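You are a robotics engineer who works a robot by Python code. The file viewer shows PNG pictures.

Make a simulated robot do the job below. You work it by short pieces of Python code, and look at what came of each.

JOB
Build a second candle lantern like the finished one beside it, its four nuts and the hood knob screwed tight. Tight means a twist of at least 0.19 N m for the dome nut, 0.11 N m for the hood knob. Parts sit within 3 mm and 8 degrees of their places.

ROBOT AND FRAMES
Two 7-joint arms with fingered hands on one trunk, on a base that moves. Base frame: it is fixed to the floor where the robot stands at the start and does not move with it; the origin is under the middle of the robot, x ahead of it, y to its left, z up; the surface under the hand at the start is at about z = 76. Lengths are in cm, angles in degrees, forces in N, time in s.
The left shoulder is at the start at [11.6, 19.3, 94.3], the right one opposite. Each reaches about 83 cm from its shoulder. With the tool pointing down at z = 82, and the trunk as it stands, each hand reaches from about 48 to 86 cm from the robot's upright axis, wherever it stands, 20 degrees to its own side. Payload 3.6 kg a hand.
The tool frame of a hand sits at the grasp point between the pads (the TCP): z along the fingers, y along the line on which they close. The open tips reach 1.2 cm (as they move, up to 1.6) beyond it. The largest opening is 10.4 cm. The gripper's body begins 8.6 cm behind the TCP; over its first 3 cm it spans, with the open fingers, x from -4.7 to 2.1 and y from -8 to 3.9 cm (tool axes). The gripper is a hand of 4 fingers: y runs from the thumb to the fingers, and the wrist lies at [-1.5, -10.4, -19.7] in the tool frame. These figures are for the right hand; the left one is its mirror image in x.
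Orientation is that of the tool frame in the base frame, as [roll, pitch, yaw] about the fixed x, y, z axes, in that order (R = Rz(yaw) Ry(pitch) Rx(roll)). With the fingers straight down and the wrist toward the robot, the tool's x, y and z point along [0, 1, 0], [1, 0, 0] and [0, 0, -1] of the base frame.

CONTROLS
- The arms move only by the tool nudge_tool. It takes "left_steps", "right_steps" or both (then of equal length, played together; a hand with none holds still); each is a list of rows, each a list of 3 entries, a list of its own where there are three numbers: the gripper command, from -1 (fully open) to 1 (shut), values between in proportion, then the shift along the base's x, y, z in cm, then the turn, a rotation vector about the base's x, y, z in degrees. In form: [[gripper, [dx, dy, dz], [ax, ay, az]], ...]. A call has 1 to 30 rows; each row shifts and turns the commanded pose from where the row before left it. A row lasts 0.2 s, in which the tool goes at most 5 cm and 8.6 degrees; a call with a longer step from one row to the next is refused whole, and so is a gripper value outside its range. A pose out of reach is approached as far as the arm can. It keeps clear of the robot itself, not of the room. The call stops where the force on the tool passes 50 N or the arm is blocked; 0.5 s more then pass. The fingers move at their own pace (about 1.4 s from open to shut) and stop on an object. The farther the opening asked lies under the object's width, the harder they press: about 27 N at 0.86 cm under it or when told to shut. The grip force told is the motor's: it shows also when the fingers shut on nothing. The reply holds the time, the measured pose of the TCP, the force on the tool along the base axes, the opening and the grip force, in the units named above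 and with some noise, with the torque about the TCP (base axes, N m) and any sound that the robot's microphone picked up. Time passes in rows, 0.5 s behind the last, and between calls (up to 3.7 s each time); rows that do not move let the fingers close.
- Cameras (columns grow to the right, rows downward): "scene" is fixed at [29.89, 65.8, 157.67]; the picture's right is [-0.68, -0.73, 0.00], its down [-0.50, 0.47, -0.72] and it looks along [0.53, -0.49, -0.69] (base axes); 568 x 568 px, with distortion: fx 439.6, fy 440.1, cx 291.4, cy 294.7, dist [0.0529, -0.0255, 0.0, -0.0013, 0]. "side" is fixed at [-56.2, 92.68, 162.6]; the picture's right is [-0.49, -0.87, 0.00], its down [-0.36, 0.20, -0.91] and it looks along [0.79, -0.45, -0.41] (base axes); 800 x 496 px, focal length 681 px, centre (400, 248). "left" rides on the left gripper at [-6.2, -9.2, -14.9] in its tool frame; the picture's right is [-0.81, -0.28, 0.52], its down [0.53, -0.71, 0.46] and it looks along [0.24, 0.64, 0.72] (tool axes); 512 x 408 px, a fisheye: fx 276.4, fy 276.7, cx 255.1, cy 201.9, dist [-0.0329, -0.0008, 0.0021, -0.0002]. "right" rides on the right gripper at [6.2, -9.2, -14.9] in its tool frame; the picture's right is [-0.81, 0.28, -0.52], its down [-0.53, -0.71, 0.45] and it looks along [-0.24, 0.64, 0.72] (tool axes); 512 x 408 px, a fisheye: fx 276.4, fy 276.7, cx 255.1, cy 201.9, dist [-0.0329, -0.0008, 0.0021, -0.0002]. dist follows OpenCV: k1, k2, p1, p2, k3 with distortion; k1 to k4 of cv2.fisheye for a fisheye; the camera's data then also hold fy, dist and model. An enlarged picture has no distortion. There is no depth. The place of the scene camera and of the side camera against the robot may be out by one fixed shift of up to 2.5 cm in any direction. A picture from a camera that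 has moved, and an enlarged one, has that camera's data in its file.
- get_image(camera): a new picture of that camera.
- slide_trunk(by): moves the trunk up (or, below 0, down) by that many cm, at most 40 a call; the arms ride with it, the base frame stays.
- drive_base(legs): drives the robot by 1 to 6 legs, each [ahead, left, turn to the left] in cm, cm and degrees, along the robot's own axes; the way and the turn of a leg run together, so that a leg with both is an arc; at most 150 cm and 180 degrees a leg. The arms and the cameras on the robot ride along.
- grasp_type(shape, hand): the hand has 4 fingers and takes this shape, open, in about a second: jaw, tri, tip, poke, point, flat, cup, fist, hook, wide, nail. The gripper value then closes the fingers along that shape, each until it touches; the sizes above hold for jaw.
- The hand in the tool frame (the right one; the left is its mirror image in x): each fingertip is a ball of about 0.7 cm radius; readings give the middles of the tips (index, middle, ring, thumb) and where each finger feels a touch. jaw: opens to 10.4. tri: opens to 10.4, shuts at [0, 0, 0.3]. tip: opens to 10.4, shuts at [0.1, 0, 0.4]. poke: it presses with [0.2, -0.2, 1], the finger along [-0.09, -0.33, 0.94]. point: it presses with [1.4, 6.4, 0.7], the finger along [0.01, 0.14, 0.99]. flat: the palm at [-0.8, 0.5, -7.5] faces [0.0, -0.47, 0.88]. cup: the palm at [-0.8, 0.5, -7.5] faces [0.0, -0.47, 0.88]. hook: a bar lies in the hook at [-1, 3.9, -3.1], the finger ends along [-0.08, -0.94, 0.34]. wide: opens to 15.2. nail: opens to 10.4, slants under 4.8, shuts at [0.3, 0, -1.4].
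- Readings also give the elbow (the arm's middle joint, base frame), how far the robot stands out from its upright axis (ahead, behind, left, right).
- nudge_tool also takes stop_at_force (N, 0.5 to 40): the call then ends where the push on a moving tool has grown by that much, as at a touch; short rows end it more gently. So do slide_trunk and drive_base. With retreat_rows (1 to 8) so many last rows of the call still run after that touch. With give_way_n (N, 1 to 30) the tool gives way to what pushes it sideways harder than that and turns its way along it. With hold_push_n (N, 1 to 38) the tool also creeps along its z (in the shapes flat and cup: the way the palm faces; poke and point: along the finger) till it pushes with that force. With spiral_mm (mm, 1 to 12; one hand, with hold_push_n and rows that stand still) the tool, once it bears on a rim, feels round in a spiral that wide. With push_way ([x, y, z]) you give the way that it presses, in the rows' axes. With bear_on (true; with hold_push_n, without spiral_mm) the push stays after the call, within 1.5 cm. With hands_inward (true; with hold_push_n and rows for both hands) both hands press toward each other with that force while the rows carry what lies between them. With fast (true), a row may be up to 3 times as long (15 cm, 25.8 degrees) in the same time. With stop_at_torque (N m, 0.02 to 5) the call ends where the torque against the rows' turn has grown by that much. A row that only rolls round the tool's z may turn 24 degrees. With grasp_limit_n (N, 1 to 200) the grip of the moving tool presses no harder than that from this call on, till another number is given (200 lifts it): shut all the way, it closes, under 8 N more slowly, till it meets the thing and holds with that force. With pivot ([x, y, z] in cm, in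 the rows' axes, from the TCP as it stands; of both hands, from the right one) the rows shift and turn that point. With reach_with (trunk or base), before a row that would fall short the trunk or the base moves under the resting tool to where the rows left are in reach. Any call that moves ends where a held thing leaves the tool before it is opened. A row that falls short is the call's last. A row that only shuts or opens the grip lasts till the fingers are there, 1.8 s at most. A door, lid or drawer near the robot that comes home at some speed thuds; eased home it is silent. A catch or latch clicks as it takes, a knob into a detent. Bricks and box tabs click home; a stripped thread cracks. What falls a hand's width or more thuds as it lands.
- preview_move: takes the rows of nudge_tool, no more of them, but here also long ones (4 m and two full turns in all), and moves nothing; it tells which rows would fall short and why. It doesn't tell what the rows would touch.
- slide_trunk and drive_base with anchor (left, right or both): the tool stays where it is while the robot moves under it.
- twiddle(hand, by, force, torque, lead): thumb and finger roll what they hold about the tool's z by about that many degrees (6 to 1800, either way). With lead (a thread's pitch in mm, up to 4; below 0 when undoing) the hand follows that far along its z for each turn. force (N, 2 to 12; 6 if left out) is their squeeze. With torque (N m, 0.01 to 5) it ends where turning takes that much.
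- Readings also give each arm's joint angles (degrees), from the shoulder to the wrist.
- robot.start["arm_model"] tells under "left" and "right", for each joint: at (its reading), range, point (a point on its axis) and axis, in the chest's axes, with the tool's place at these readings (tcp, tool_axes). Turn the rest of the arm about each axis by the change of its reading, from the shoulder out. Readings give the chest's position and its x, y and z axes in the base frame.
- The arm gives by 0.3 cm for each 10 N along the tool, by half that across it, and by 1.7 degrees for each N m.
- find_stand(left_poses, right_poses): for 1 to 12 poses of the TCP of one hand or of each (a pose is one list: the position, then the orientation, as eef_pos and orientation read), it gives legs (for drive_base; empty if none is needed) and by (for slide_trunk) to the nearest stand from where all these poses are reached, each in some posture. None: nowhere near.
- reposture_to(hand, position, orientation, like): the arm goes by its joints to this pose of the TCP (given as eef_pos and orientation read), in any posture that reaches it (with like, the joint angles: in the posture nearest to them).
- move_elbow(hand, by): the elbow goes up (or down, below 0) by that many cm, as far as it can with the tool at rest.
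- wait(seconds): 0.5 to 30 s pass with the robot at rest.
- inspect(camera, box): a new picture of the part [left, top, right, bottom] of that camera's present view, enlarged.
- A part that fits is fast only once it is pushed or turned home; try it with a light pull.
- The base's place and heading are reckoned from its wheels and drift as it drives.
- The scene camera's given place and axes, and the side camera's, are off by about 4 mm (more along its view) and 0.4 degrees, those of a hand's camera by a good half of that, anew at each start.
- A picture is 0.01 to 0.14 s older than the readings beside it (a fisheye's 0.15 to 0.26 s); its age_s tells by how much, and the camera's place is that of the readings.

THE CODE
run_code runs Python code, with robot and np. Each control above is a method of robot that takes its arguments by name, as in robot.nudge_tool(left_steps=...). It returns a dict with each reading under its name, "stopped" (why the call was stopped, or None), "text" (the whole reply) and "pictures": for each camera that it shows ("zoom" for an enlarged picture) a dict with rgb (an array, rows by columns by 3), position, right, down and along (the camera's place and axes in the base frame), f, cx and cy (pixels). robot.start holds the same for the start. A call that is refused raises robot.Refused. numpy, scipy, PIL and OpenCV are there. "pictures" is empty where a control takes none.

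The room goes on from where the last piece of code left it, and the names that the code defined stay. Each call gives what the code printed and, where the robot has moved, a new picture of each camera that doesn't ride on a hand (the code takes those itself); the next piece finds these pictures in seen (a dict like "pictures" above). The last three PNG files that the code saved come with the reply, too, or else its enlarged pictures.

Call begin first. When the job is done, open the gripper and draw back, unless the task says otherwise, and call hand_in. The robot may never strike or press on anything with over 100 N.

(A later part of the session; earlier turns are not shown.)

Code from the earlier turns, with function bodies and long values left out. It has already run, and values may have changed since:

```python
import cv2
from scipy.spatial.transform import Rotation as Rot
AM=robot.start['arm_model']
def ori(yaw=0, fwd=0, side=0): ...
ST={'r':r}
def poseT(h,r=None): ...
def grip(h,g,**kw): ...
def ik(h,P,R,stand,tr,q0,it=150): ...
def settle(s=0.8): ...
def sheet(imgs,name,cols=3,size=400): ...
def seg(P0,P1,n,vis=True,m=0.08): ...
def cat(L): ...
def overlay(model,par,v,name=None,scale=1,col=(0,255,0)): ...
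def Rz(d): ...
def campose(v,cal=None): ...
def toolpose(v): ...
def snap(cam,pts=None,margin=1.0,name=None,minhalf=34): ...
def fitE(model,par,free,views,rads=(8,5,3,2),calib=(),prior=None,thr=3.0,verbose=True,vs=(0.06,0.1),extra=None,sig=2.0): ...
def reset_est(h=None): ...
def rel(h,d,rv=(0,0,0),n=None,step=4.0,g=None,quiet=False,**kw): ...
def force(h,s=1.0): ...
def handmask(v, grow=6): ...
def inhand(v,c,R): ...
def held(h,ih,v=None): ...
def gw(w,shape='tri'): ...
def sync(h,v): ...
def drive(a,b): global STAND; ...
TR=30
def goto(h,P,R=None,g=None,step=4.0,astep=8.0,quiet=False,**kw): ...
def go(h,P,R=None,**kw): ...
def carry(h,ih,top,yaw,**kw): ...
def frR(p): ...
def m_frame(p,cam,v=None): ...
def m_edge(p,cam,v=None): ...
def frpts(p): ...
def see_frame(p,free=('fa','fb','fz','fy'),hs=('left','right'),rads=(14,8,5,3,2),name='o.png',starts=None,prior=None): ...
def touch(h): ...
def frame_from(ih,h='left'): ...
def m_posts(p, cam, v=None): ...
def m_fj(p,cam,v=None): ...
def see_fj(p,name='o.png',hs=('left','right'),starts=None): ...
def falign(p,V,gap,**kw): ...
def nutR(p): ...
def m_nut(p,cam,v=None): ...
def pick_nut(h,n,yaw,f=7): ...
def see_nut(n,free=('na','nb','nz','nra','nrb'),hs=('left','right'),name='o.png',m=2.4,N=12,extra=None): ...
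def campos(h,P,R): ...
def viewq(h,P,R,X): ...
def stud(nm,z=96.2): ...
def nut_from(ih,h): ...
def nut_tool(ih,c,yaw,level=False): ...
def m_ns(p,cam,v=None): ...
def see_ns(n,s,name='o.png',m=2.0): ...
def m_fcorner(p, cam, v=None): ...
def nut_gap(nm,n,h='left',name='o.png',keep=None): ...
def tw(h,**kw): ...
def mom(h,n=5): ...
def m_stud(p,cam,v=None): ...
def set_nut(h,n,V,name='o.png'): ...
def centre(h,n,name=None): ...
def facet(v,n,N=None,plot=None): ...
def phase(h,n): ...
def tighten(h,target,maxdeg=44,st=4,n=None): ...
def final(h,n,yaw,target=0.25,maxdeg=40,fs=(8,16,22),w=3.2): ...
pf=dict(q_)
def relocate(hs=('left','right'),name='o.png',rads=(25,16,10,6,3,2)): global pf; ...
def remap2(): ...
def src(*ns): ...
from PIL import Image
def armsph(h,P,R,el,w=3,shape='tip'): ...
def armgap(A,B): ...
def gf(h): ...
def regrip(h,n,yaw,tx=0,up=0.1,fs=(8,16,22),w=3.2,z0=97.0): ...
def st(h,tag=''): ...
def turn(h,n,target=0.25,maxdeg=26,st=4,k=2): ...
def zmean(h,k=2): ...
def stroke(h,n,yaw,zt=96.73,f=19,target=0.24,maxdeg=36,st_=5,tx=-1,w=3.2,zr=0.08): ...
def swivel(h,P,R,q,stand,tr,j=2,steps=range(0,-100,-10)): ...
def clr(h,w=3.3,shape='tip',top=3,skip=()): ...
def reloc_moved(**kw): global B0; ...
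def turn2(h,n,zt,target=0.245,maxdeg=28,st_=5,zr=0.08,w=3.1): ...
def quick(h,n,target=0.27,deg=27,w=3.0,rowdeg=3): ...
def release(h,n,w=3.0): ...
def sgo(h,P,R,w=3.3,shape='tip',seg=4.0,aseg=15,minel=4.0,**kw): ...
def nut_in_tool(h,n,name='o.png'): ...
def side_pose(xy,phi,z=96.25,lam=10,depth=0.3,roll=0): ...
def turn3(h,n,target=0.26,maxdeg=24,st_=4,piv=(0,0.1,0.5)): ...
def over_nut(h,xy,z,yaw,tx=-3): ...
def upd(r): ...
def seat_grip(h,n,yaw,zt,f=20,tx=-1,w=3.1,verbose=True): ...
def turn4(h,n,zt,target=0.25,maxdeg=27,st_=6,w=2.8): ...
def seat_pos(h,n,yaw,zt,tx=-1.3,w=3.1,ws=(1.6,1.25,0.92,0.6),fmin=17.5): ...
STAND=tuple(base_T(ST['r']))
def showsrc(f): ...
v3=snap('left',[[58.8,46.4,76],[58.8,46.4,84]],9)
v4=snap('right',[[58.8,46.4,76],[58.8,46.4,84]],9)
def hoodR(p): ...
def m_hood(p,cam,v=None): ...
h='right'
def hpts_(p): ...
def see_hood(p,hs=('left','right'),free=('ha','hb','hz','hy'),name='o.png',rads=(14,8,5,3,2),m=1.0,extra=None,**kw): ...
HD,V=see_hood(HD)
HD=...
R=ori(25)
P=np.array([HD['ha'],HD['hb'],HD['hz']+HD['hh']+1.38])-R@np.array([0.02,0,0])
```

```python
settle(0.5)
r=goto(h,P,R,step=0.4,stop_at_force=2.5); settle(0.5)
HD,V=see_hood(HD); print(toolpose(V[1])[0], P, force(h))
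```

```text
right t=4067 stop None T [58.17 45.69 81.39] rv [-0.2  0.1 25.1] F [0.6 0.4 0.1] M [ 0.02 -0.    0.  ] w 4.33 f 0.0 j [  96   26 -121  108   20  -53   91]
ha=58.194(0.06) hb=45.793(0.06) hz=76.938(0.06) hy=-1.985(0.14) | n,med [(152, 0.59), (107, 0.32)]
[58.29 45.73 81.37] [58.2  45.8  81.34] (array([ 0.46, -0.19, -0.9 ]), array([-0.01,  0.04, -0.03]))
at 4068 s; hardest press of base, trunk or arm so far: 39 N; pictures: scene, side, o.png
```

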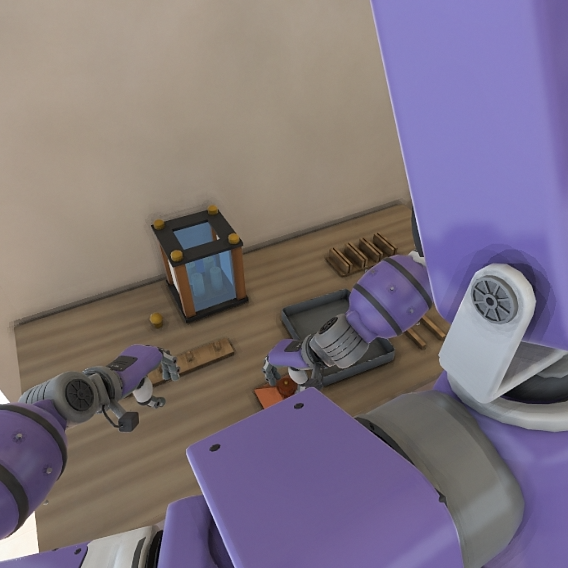

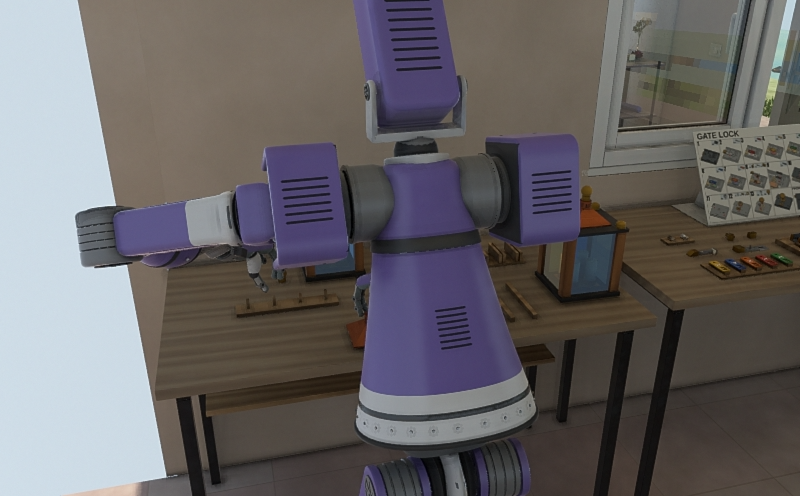

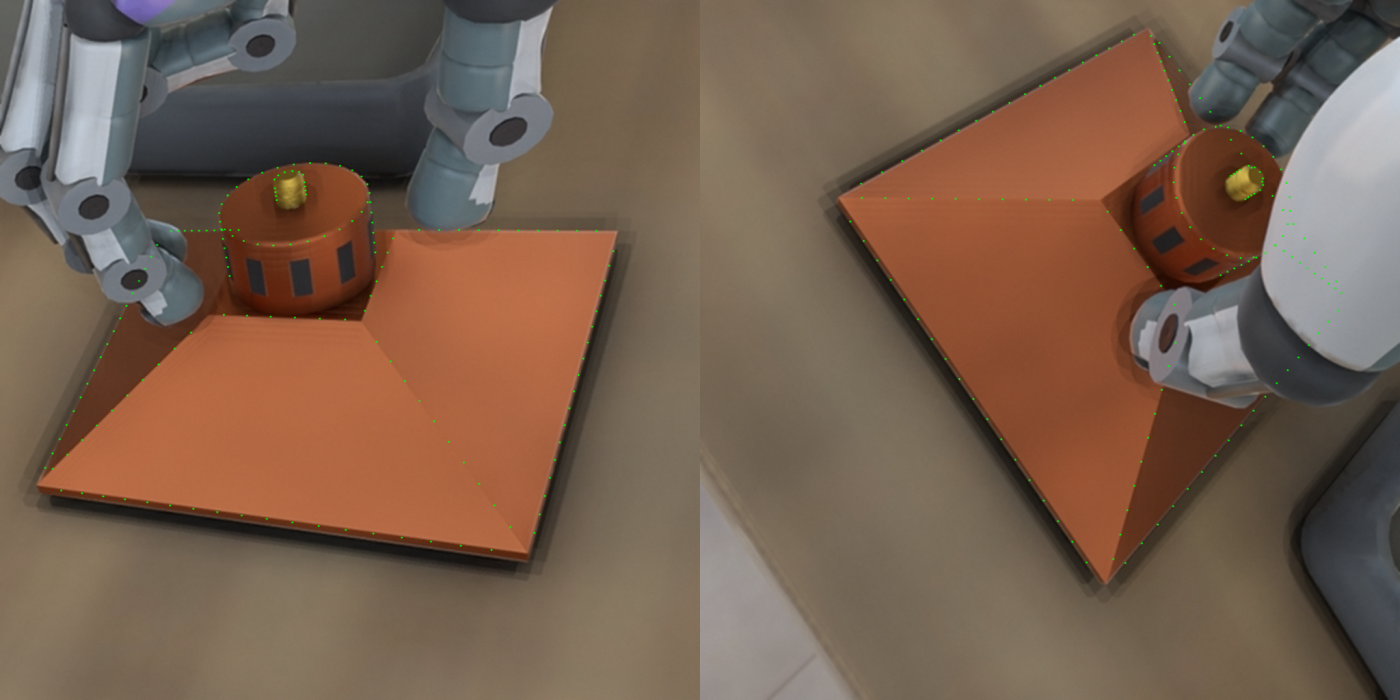

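```python
F0,M0=force(h,1.0)
grip(h,1,grasp_limit_n=7); settle(0.5); st(h,'7N'); print(touch(h))
grip(h,1,grasp_limit_n=12); settle(0.5); st(h,'12N'); print(touch(h))
r=rel(h,[0,0,1.5],n=6,stop_at_force=8); settle(0.6); print(force(h,1.0),F0); print(touch(h))
HD2=dict(HD,hz=HD['hz']+1.5)
HD2,V=see_hood(HD2,free=('ha','hb','hz','hy','hra','hrb'),rads=(20,14,8,5,3,2))
```

```text
7N g 6.8 w 2.34 [-0.7 -0.6  1.5] [ 0.01 -0.01 -0.02] [[0.73, 1.43, 0.53], [-0.58, 1.28, 0.43], None, [0.05, -1.46, 0.28]] [58.22 45.8  81.2 ] [[0.9, 1.84, 0.42], [-0.87, 1.79, 0.43], [0.04, -2.04, 0.29]]
[[0.73, 1.43, 0.53], [-0.58, 1.28, 0.43], None, [0.05, -1.46, 0.28]]
12N g 12.2 w 2.24 [-0.3 -0.5  0.4] [ 0.02 -0.03  0.  ] [[0.7, 1.41, 0.43], [-0.61, 1.31, 0.36], None, [0.1, -1.36, 0.36]] [58.23 45.79 81.19] [[0.9, 1.84, 0.42], [-0.9, 1.62, 0.45], [0.13, -2.01, 0.34]]
[[0.7, 1.41, 0.43], [-0.61, 1.31, 0.36], None, [0.1, -1.36, 0.36]]
right t=4076 stop None T [58.2  45.74 82.77] rv [-0.2 -0.  25. ] F [ 0.1  0.8 -1.4] M [-0.02  0.03 -0.02] w 2.25 f 11.6 j [  98   27 -121  110   22  -53   91]
(array([-0.44,  0.51, -0.8 ]), array([-0.02,  0.03, -0.01])) [0.19 0.05 0.5 ]
[[0.73, 1.35, 0.41], [-0.6, 1.27, 0.37], None, [0.1, -1.3, 0.32]]
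ha=58.083(0.06) hb=45.882(0.06) hz=78.357(0.06) hy=-2.231(0.15) hra=-0.143(0.21) hrb=0.743(0.15) | n,med [(142, 0.34), (91, 0.41)]
at 4078 s; hardest press of base, trunk or arm so far: 39 N; pictures: scene, side, o.png
```

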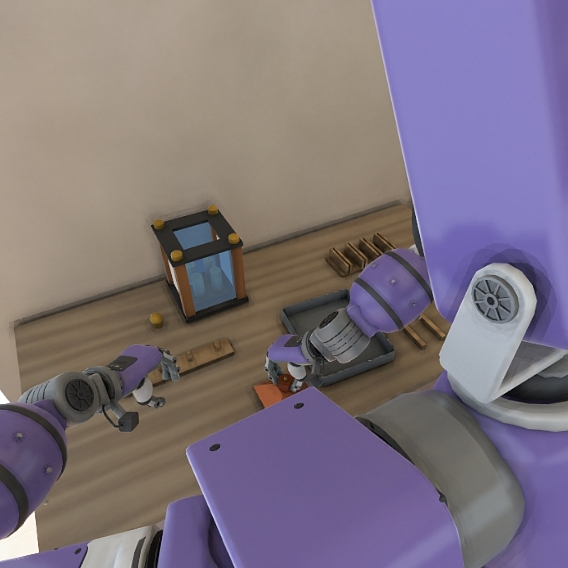

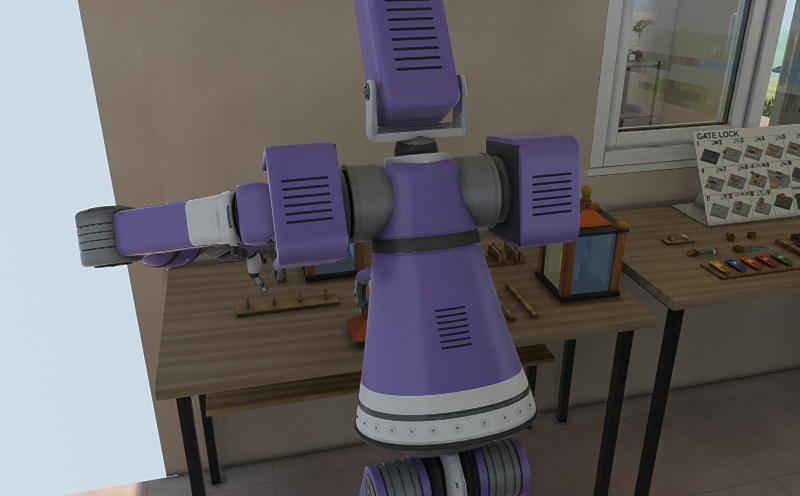

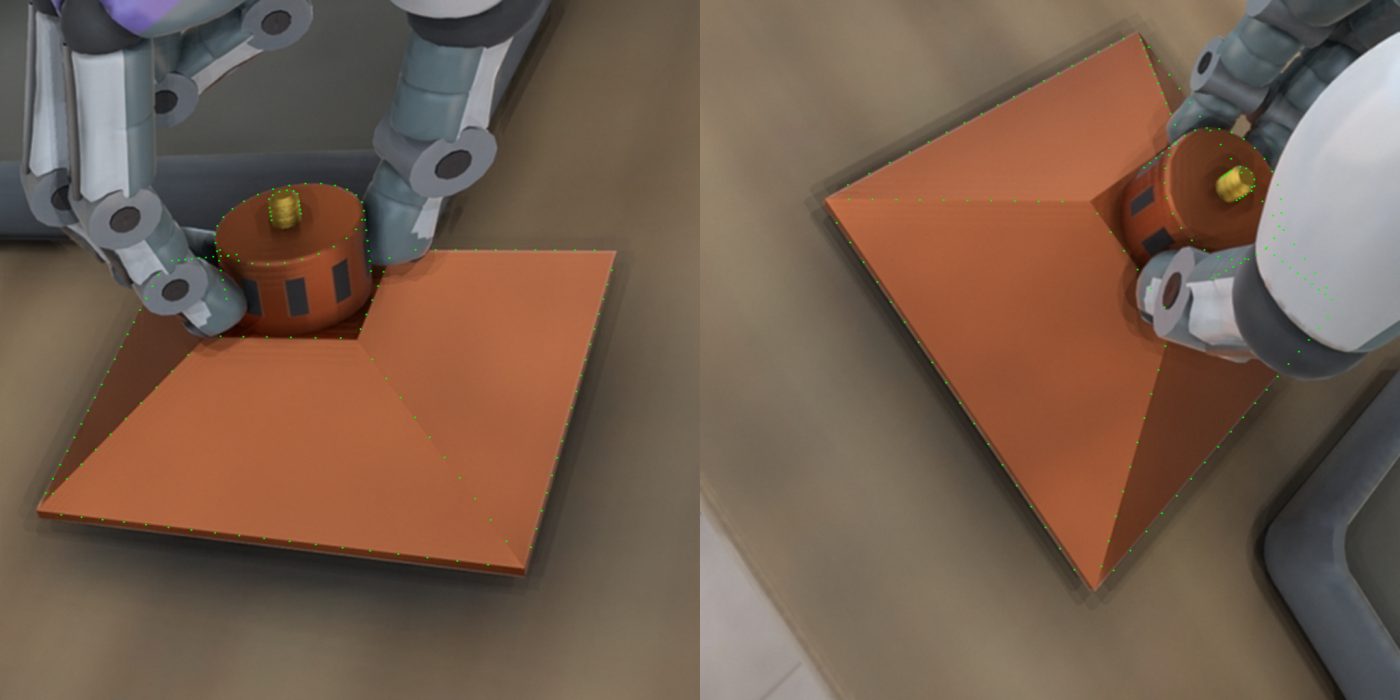

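```python
def hood_c(p): return np.array([p['ha'],p['hb'],p['hz']])
def hood_from(c,R,p=None):
    p=dict(p or HD); yaw=np.degrees(np.arctan2(R[1,0],R[0,0])); rv=Rot.from_matrix(R@Rz(-yaw)).as_rotvec(degrees=True)
    p.update(ha=c[0],hb=c[1],hz=c[2],hy=yaw+rv[2],hra=rv[0],hrb=rv[1]); return p
ihh=inhand(V[1],hood_c(HD2),hoodR(HD2)); print(ihh)
go(h,np.array([60,45.8,88.]),ori(25),step=1.0); print(touch(h))
go(h,np.array([63,45.8,110.]),ori(25),step=1.5); settle(0.6); print(touch(h))
go('left',np.array([66,66,92.]),ori(-45,10,-30)); settle(0.6)
print(viewq('left',*poseT('left'),[63,45.8,105]))
own=snap(h); p=hood_from(*held(h,ihh,own))
p,V=see_hood(p,free=('ha','hb','hz','hy','hra','hrb'),rads=(20,14,8,5,3,2))
print(inhand(V[1],hood_c(p),hoodR(p)))
```

```text
(array([ 0.19, -0.09,  4.4 ]), array([[-0.46,  0.89, -0.01],
       [ 0.89,  0.46,  0.01],
       [ 0.01,  0.  , -1.  ]]))
[[0.84, 1.39, 0.43], [-0.59, 1.33, 0.42], None, [-0.01, -1.35, 0.3]]
[[0.76, 1.38, 0.33], [-0.67, 1.33, 0.49], None, [0.1, -1.42, 0.28]]
('cam', [53.0, 74.0, 102.0], 'dist 30 elev -6 azim -70 img 0.47 -0.83')
ha=63.010(0.05) hb=46.062(0.07) hz=105.528(0.06) hy=-1.726(0.17) hra=0.226(0.17) hrb=-0.030(0.16) | n,med [(68, 0.75), (92, 0.31)]
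(array([0.22, 0.02, 4.45]), array([[-0.45,  0.89,  0.  ],
       [ 0.89,  0.45, -0.01],
       [-0.01,  0.  , -1.  ]]))
at 4085 s; hardest press of base, trunk or arm so far: 39 N; pictures: scene, side, o.png
```

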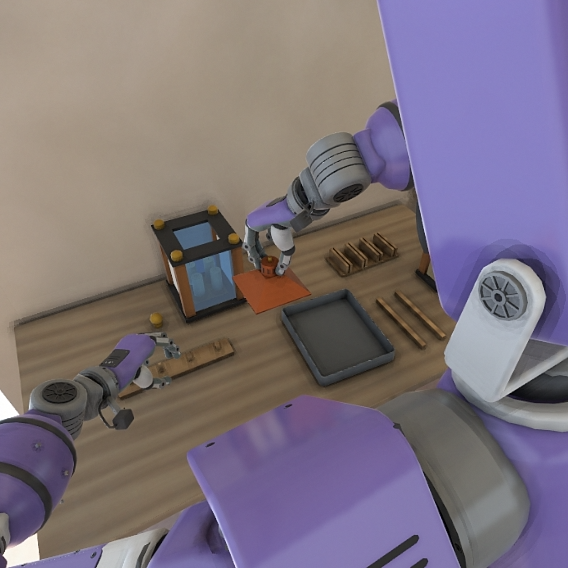

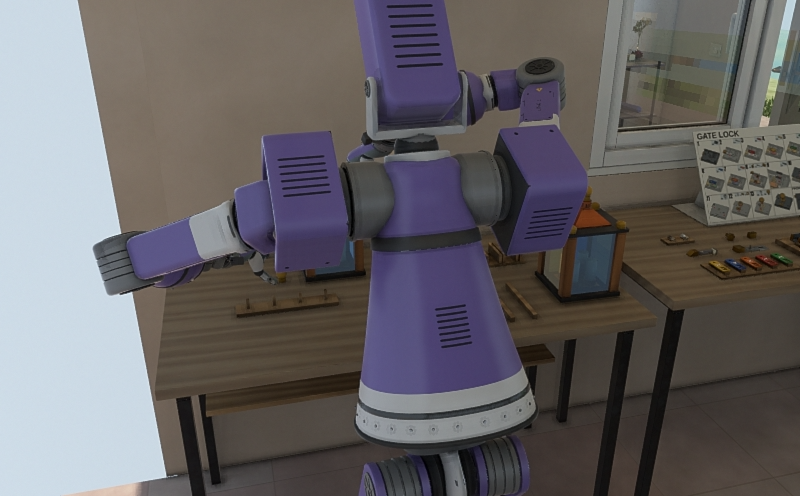

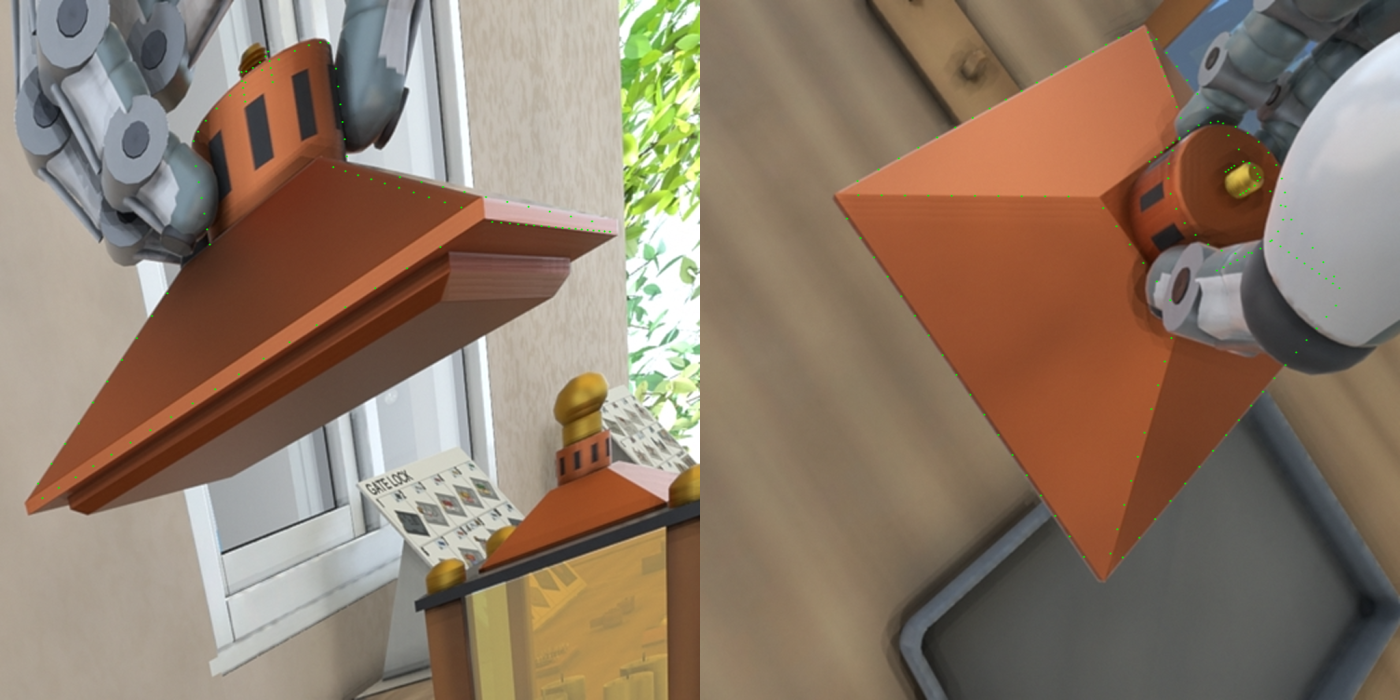

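```python
vm=snap('left',[[68,-13.5,95],[68,-13.5,106]],5)
vm2=snap('right',[[68,-13.5,95],[68,-13.5,106]],5) if False else None
Image.fromarray(cv2.resize(vm['rgb'],None,fx=2,fy=2,interpolation=cv2.INTER_CUBIC)).save('o.png')
print(vm['rgb'].shape, campose(vm)[0])
```

```text
(512, 512, 3) [ 53.12  74.04 101.78]
at 4085 s; hardest press of base, trunk or arm so far: 39 N; pictures: o.png
```

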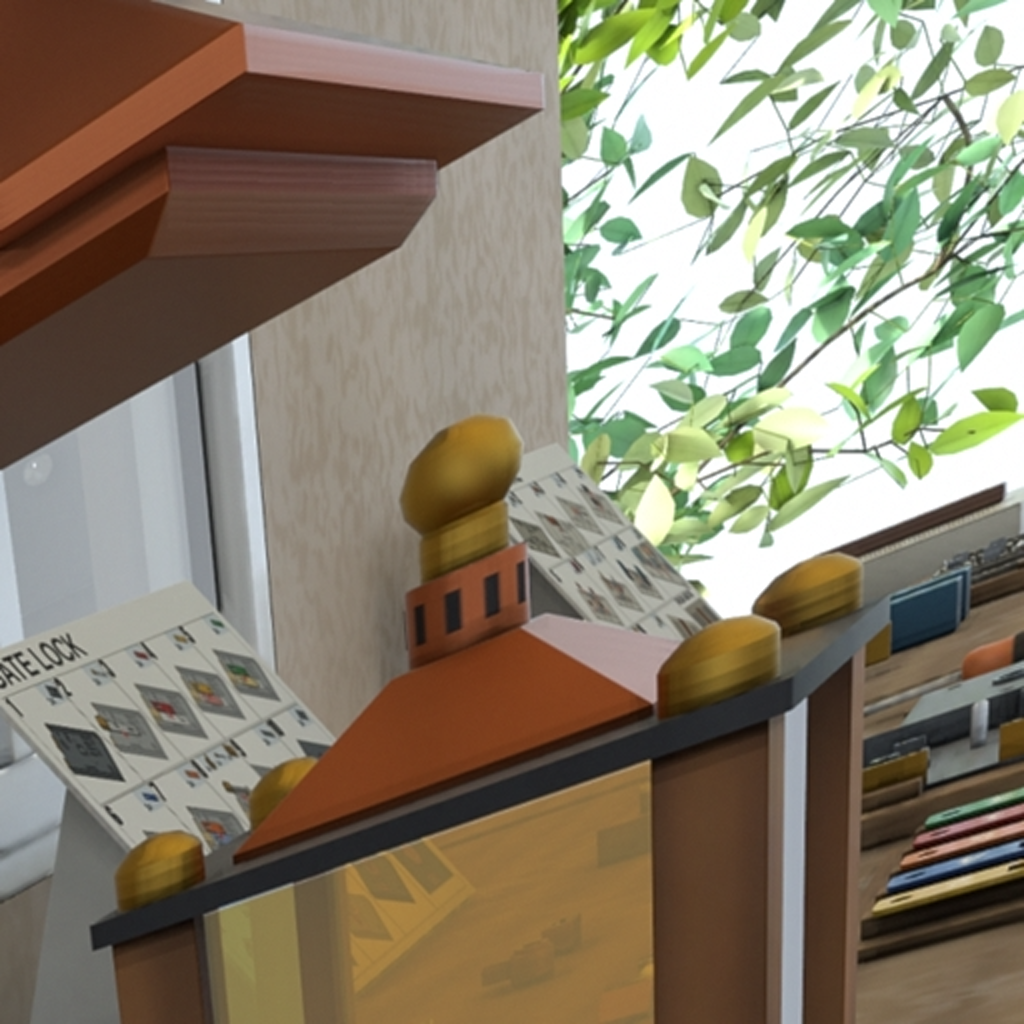

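```python
HD['ht']=0.24
go('left',np.array([64,67,105.]),ori(-45,10,-15))
go(h,np.array([63,45.8,108.]),ori(25),step=1.0)
drive(37,49); print(STAND,touch(h),poseT(h)[0],poseT('left')[0])
go('left',np.array([90,70,104.]),ori(-45,10,-15)); settle(0.6)
V=relocate(hs=('left',))
```

```text
drive None [37.31 49.13 -0.7 ]
(np.float64(37.339733221399115), np.float64(49.12383253528518), -0.6999999999999993) [[0.69, 1.35, 0.39], [-0.62, 1.28, 0.42], None, [0.01, -1.38, 0.35]] [ 85.32  48.29 107.91] [ 86.46  69.4  105.04]
a=97.770(0.09) b=47.856(0.09) yaw=-1.759(0.12) fa=97.711(0.09) fb=47.899(0.09) fz=95.254(0.07) fy=-1.663(0.18) | n,med [(485, 0.55)]
at 4092 s; hardest press of base, trunk or arm so far: 39 N; pictures: scene, side, o.png
```

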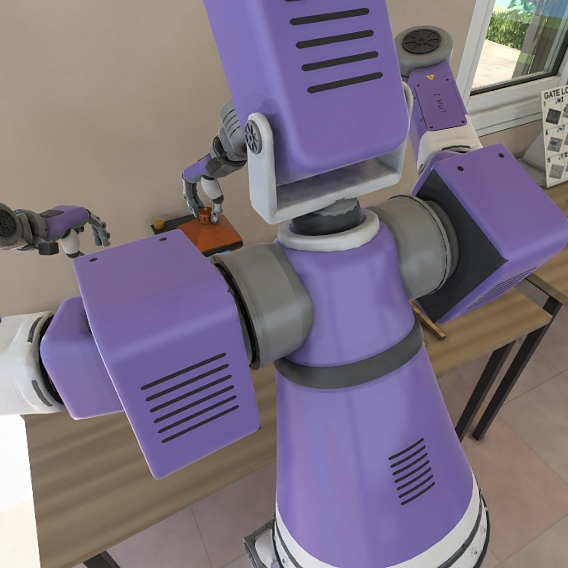

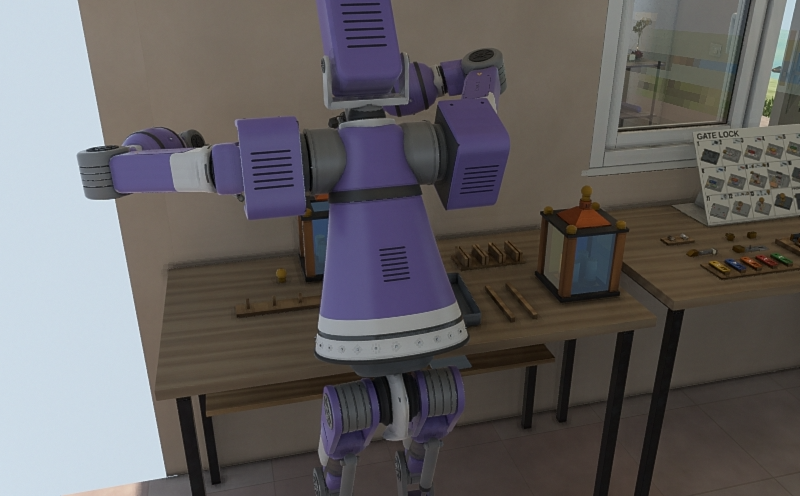

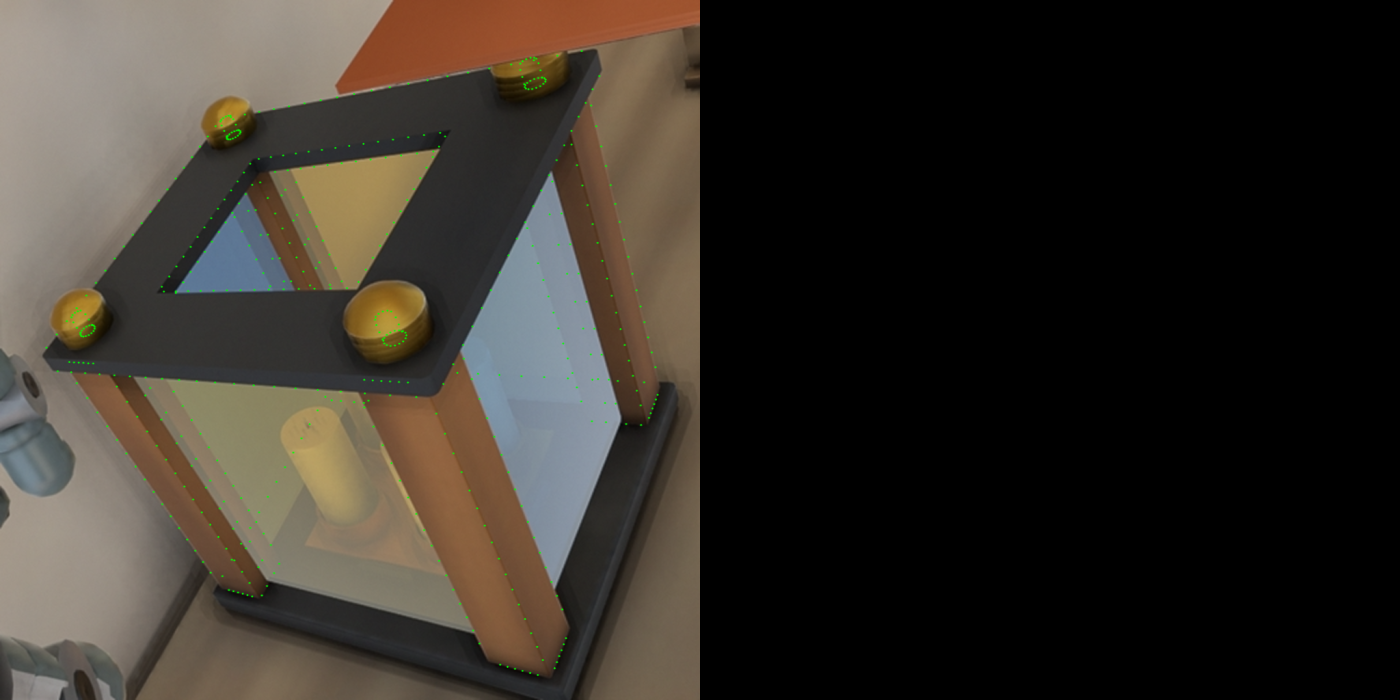

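```python
own=snap(h); p=hood_from(*held(h,ihh,own))
p,V=see_hood(p,hs=('right',),free=('ha','hb','hz','hy','hra','hrb'),rads=(8,5,3,2),name=None)
ihh=inhand(V[0],hood_c(p),hoodR(p)); print(ihh)
tgt=np.array([pf['fa'],pf['fb'],pf['fz']+0.25])
carry(h,ihh,tgt+[0,0,7],pf['fy'],step=1.5)
carry(h,ihh,tgt+[0,0,3.2],pf['fy'],step=0.8); settle(0.6)
def m_fo(p,cam,v=None):
    R=frR(p); c=np.array([p['fa'],p['fb'],p['fz']]); o,t=p['fo'],p['ft']; L=[]
    for k in range(4):
        Q=R@Rz(90*k); lk=(cam-c)@Q; out_vis=lk[0]>o
        L.append(seg(c+Q@[o,-o+.6,0],c+Q@[o,o-.6,0],24,not out_vis,0.0))
        L.append(seg(c+Q@[o,-o+.6,-t],c+Q@[o,o-.6,-t],24,out_vis,0.0))
    return L
def hood_hides(p,P,cam):
    R=hoodR(p); c=hood_c(p); a=(cam-c)@R; b=(P-c)@R; hid=np.zeros(len(P),bool)
    for s in np.linspace(0.02,1,120):
        x=b+(a-b)*s*0.7; m=np.maximum(abs(x[:,0]),abs(x[:,1])); z=x[:,2]
        hid|=((z>-0.4)&(z<p['hh'])&(m<p['ho']+0.3-(p['ho']-p['hi'])*np.clip(z,0,9)/p['hh']))|((z>-0.95)&(z<=0)&(m<4.5))|((z>0)&(z<p['ch']+p.get('kz',0.2))&(np.hypot(x[:,0],x[:,1])<1.8))
    return hid
def m_hf(p,cam,v=None):
    L=m_frame(p,cam,v); L=[l for i,l in enumerate(L) if i%5!=4]
    P,T,vis=cat(L); vis=vis&~hood_hides(p,P,cam)
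    return [(P,T,vis)]+m_hood(p,cam,v)
def see_hf(p,hs=('left','right'),name='o.png',rads=(12,8,5,3,2),free=('ha','hb','hz','hy','hra','hrb','fa','fb','fz','fy')):
    p=dict(pf,**{k:p[k] for k in HD}); V=[handmask(snap(x,np.vstack([hpts_(p),frpts(p)]),0.5)) for x in hs]
    p=fitE(m_hf,p,list(free),V,rads=rads,thr=1.5)
    if name: sheet([overlay(m_hf,p,x,scale=2) for x in V],name,2,700)
    print('hood-frame %.2f %.2f dz %.2f yaw %.2f tilt %.2f %.2f'%(p['ha']-p['fa'],p['hb']-p['fb'],p['hz']-p['fz'],p['hy']-p['fy'],p['hra'],p['hrb']))
    return p,V
own=snap(h); p=hood_from(*held(h,ihh,own)); p,V=see_hf(p)
```

```text
ha=85.395(0.07) hb=48.459(0.07) hz=103.608(0.07) hy=-1.527(0.20) hra=0.631(0.27) hrb=0.127(0.29) | n,med [(95, 0.16)]
(array([0.23, 0.03, 4.47]), array([[-0.44,  0.9 , -0.01],
       [ 0.9 ,  0.44, -0.  ],
       [ 0.  , -0.01, -1.  ]]))
ha=97.535(0.06) hb=47.808(0.06) hz=98.193(0.06) hy=0.286(0.24) hra=-0.335(0.31) hrb=1.498(0.39) fa=97.740(0.06) fb=47.880(0.06) fz=95.263(0.07) fy=-1.551(0.17) | n,med [(207, 1.11), (167, 0.34)]
hood-frame -0.21 -0.07 dz 2.93 yaw 1.84 tilt -0.33 1.50
at 4097 s; hardest press of base, trunk or arm so far: 39 N; pictures: scene, side, o.png
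```

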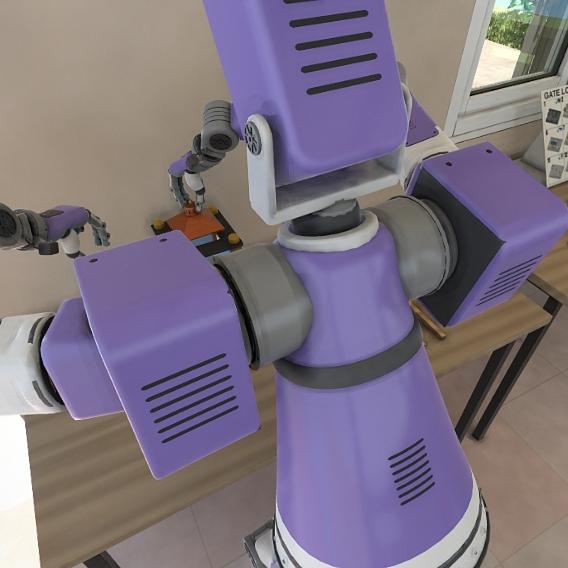

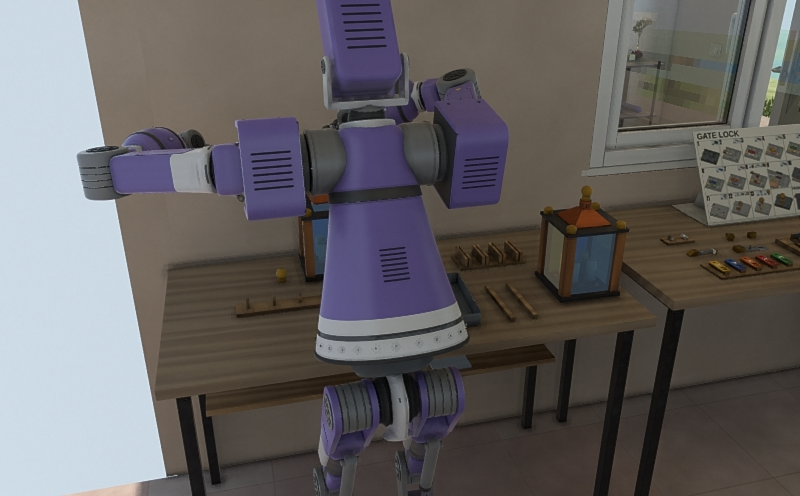

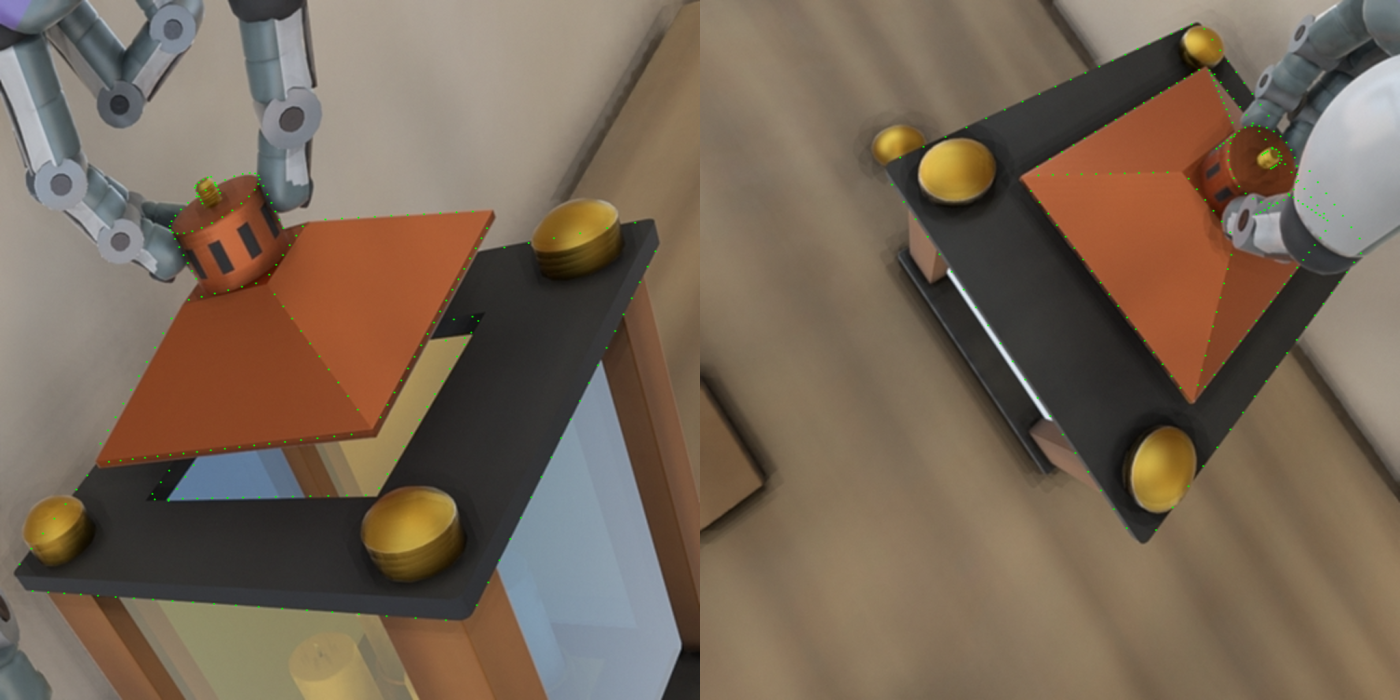

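```python
print(inhand(V[1],hood_c(p),hoodR(p)),touch(h),poseT(h)[0])
ihh=inhand(V[1],hood_c(p),hoodR(p)); sync(h,V[1])
pf.update({k:p[k] for k in('fa','fb','fz','fy')})
tgt=np.array([pf['fa'],pf['fb'],pf['fz']+0.25])
carry(h,ihh,tgt+[0,0,1.1],pf['fy'],step=0.4); settle(0.5)
own=snap(h); p=hood_from(*held(h,ihh,own)); p,V=see_hf(p); print(inhand(V[1],hood_c(p),hoodR(p)),touch(h),force(h))
```

```text
(array([ 0.33, -0.07,  5.06]), array([[-0.41,  0.91, -0.02],
       [ 0.91,  0.42,  0.02],
       [ 0.03, -0.01, -1.  ]])) [[0.72, 1.5, 0.48], [-0.57, 1.15, 0.41], None, [0.09, -1.42, 0.3]] [ 97.67  47.57 103.3 ]
ha=97.751(0.06) hb=47.901(0.06) hz=96.577(0.06) hy=-1.473(0.24) hra=-1.050(0.27) hrb=-0.140(0.29) fa=97.798(0.06) fb=47.922(0.06) fz=95.299(0.06) fy=-1.535(0.16) | n,med [(195, 0.19), (167, 0.33)]
hood-frame -0.05 -0.02 dz 1.28 yaw 0.06 tilt -1.05 -0.14
(array([ 0.33, -0.09,  5.06]), array([[-0.41,  0.91,  0.  ],
       [ 0.91,  0.41,  0.02],
       [ 0.02,  0.01, -1.  ]])) [[0.69, 1.52, 0.4], [-0.63, 1.23, 0.35], None, [0.11, -1.39, 0.27]] (array([-0.36, -0.2 , -1.1 ]), array([ 0.  , -0.01,  0.02]))
at 4100 s; hardest press of base, trunk or arm so far: 39 N; pictures: scene, side, o.png
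```

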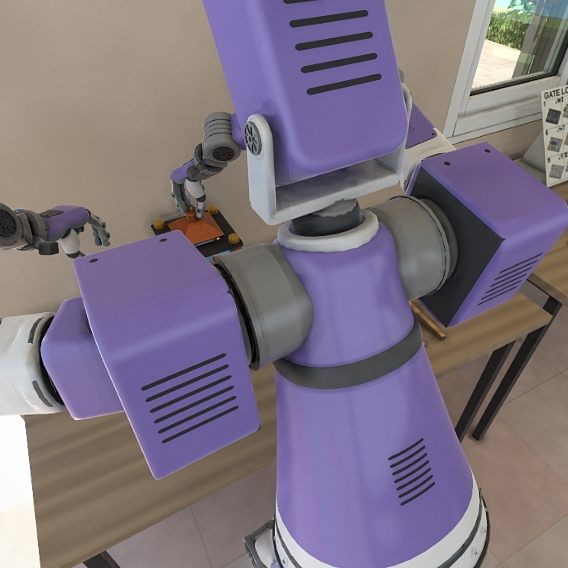

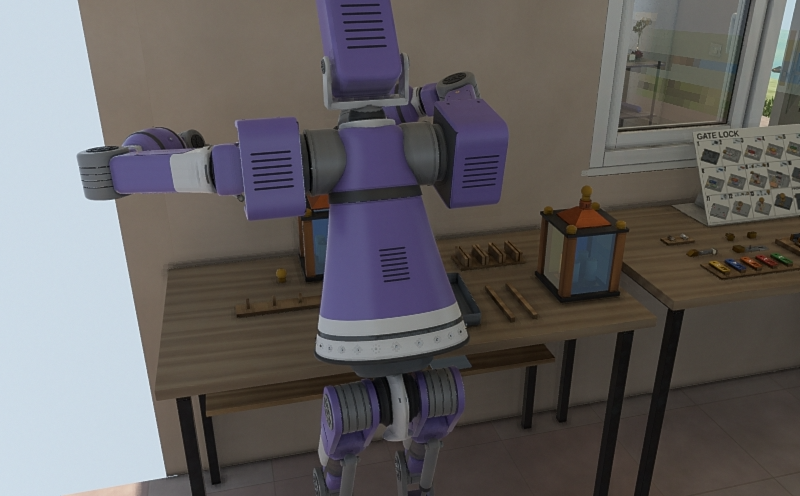

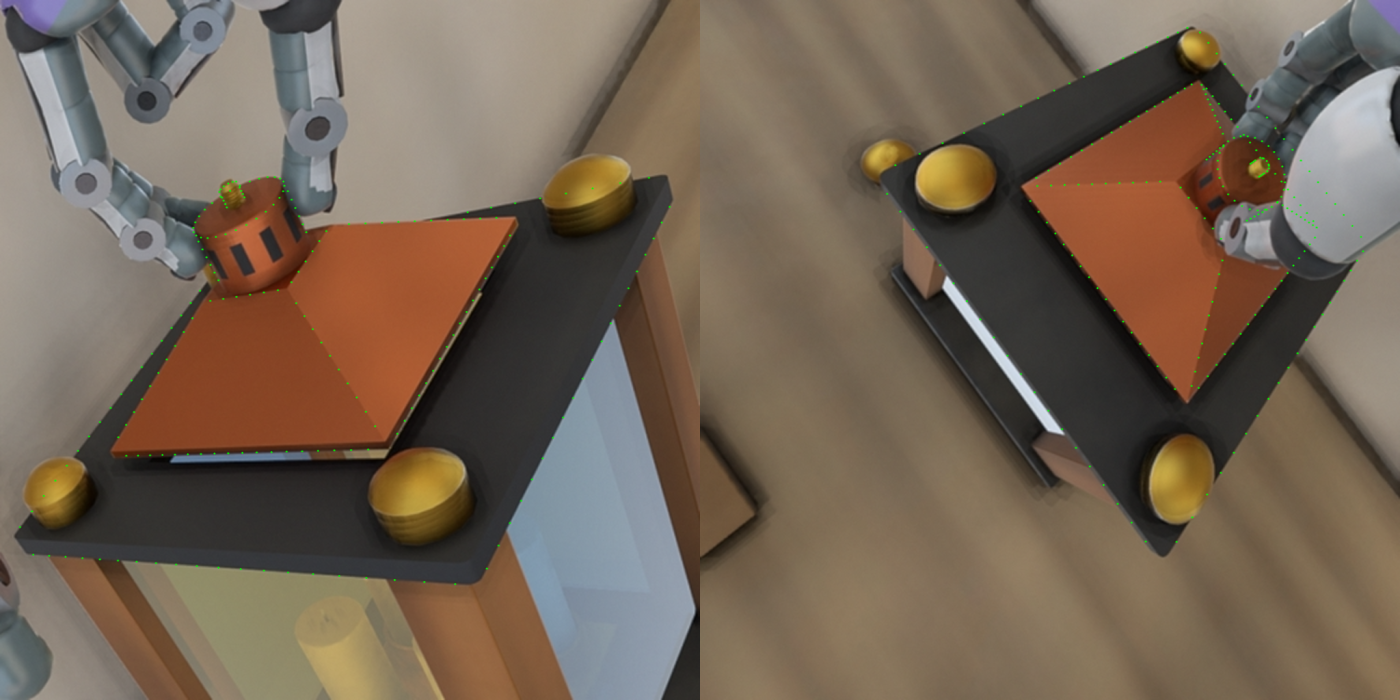

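```python
r=rel(h,[0.03,0.02,-1.5],n=15,stop_at_force=4); settle(0.5); print(force(h),touch(h))
own=snap(h); p=hood_from(*held(h,ihh,own)); p['hz']=max(p['hz'],pf['fz']+0.24); p,V=see_hf(p); print(inhand(V[1],hood_c(p),hoodR(p)))
```

```text
right t=4103 stop stopped in row 13 (right hand): the force on the tool changed by as much as was asked; the commanded pose now lies on the row's line, as far along as the tool got T [ 97.91  47.72 100.75] rv [-0.6 -1.4 22.9] F [-0.4 -0.4  0.3] M [ 0.05 -0.03  0.01] w 2.16 f 11.9 j [ 118   22 -112   84   69  -45   52]
(array([ 0.34, -0.53,  0.9 ]), array([ 0.03, -0.07,  0.05])) [[0.71, 1.5, 0.38], [-0.48, 1.18, 0.91], None, [0.14, -1.47, 0.28]]
ha=97.782(0.06) hb=47.978(0.06) hz=95.632(0.06) hy=-1.529(0.25) hra=0.779(0.30) hrb=0.563(0.32) fa=97.797(0.05) fb=47.912(0.06) fz=95.301(0.06) fy=-1.561(0.15) | n,med [(195, 0.3), (166, 0.27)]
hood-frame -0.02 0.07 dz 0.33 yaw 0.03 tilt 0.78 0.56
(array([ 0.41, -0.05,  5.1 ]), array([[-0.41,  0.91, -0.03],
       [ 0.91,  0.42,  0.02],
       [ 0.04, -0.02, -1.  ]]))
at 4104 s; hardest press of base, trunk or arm so far: 39 N; pictures: scene, side, o.png
```

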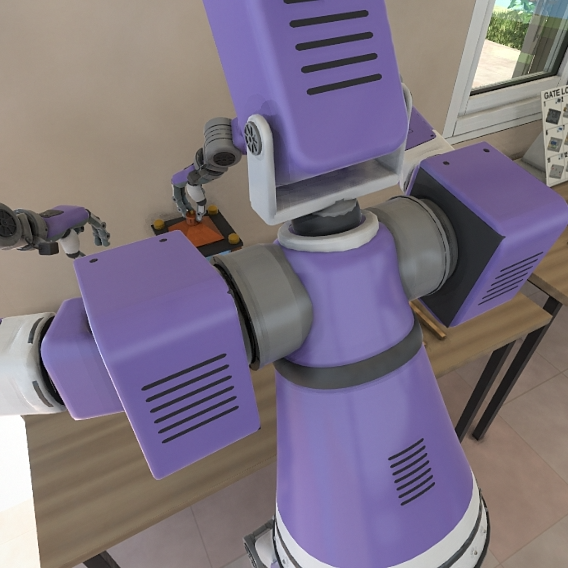

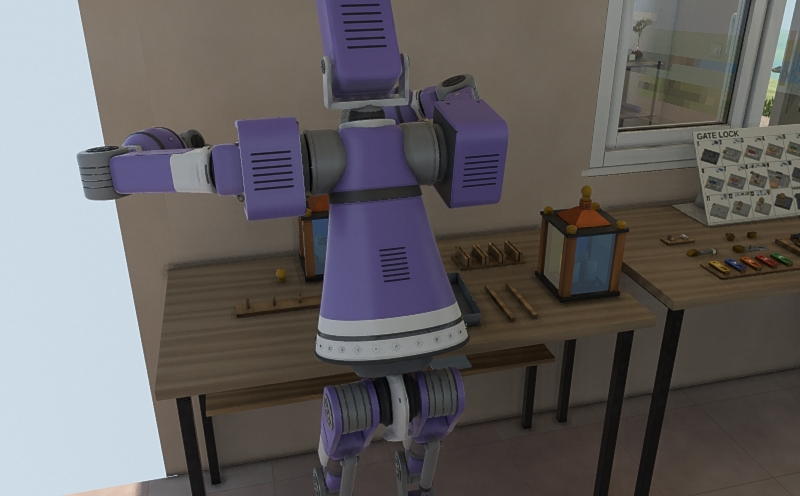

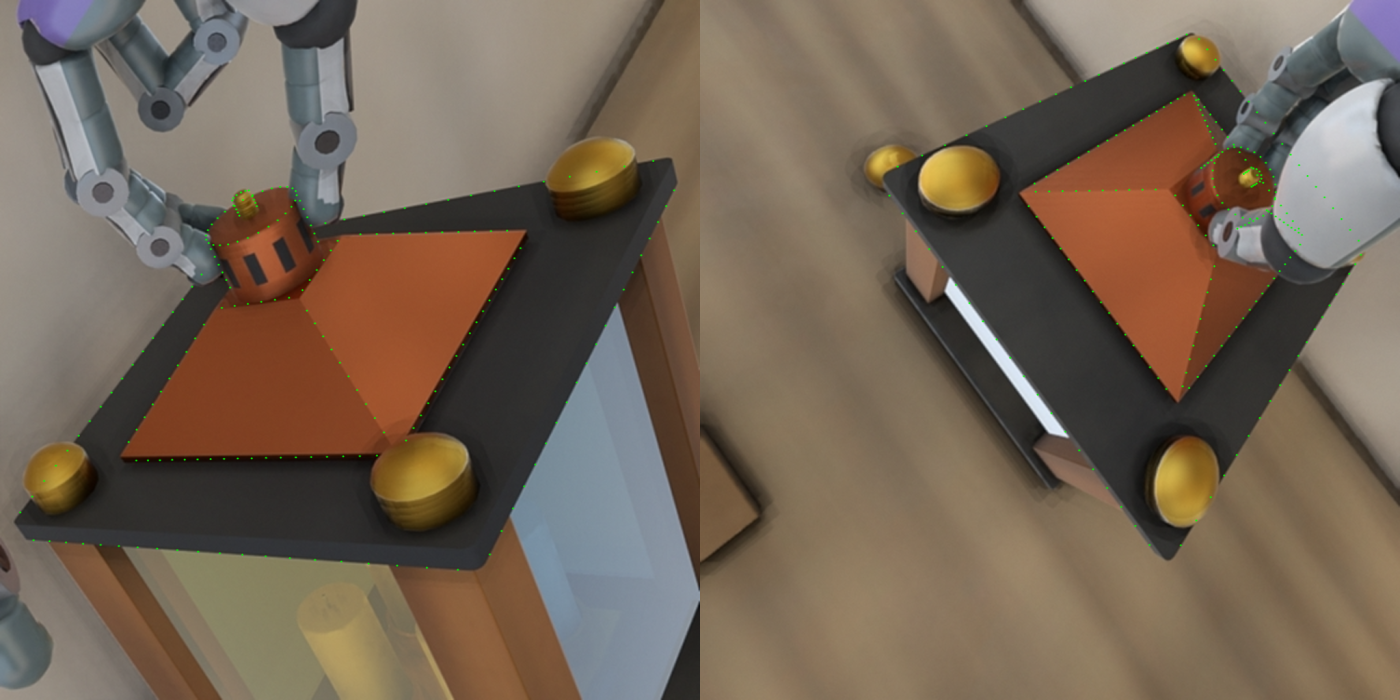

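```python
grip(h,gw(4.2)); settle(0.5); st(h,'open')
rel(h,[0,0,5],n=5,quiet=True); settle(0.5); reset_est()
sgo(h,np.array([91,30,106.]),ori(40,0,12),4.2,'tri'); settle(0.6)
p.update(hra=0,hrb=0,hz=p['fz']+0.24)
p,V=see_hf(p); HD.update({k:p[k] for k in HD}); pf.update({k:p[k] for k in('fa','fb','fz','fy')})
```

```text
open g 0.0 w 4.48 [-0.3  0.3  0.2] [-0.01 -0.    0.  ] None [ 97.91  47.72 100.74] [[0.86, 2.97, 0.42], [-0.87, 2.96, 0.28], [-0.02, -2.93, 0.27]]
right [ 91.03  29.9  106.08] [ 117   61 -102   98  108  -40   -9] [ 58.71   3.67 126.49] [(11.1, 'rodFR', 24), (11.9, 'wall', 30), (12.3, 'top', 24)]
ha=97.805(0.06) hb=48.065(0.06) hz=95.606(0.07) hy=-1.253(0.23) hra=0.141(0.21) hrb=-0.007(0.17) fa=97.820(0.06) fb=47.966(0.06) fz=95.269(0.07) fy=-1.518(0.14) | n,med [(195, 0.27), (231, 0.31)]
hood-frame -0.02 0.10 dz 0.34 yaw 0.27 tilt 0.14 -0.01
at 4115 s; hardest press of base, trunk or arm so far: 39 N; pictures: scene, side, o.png
```

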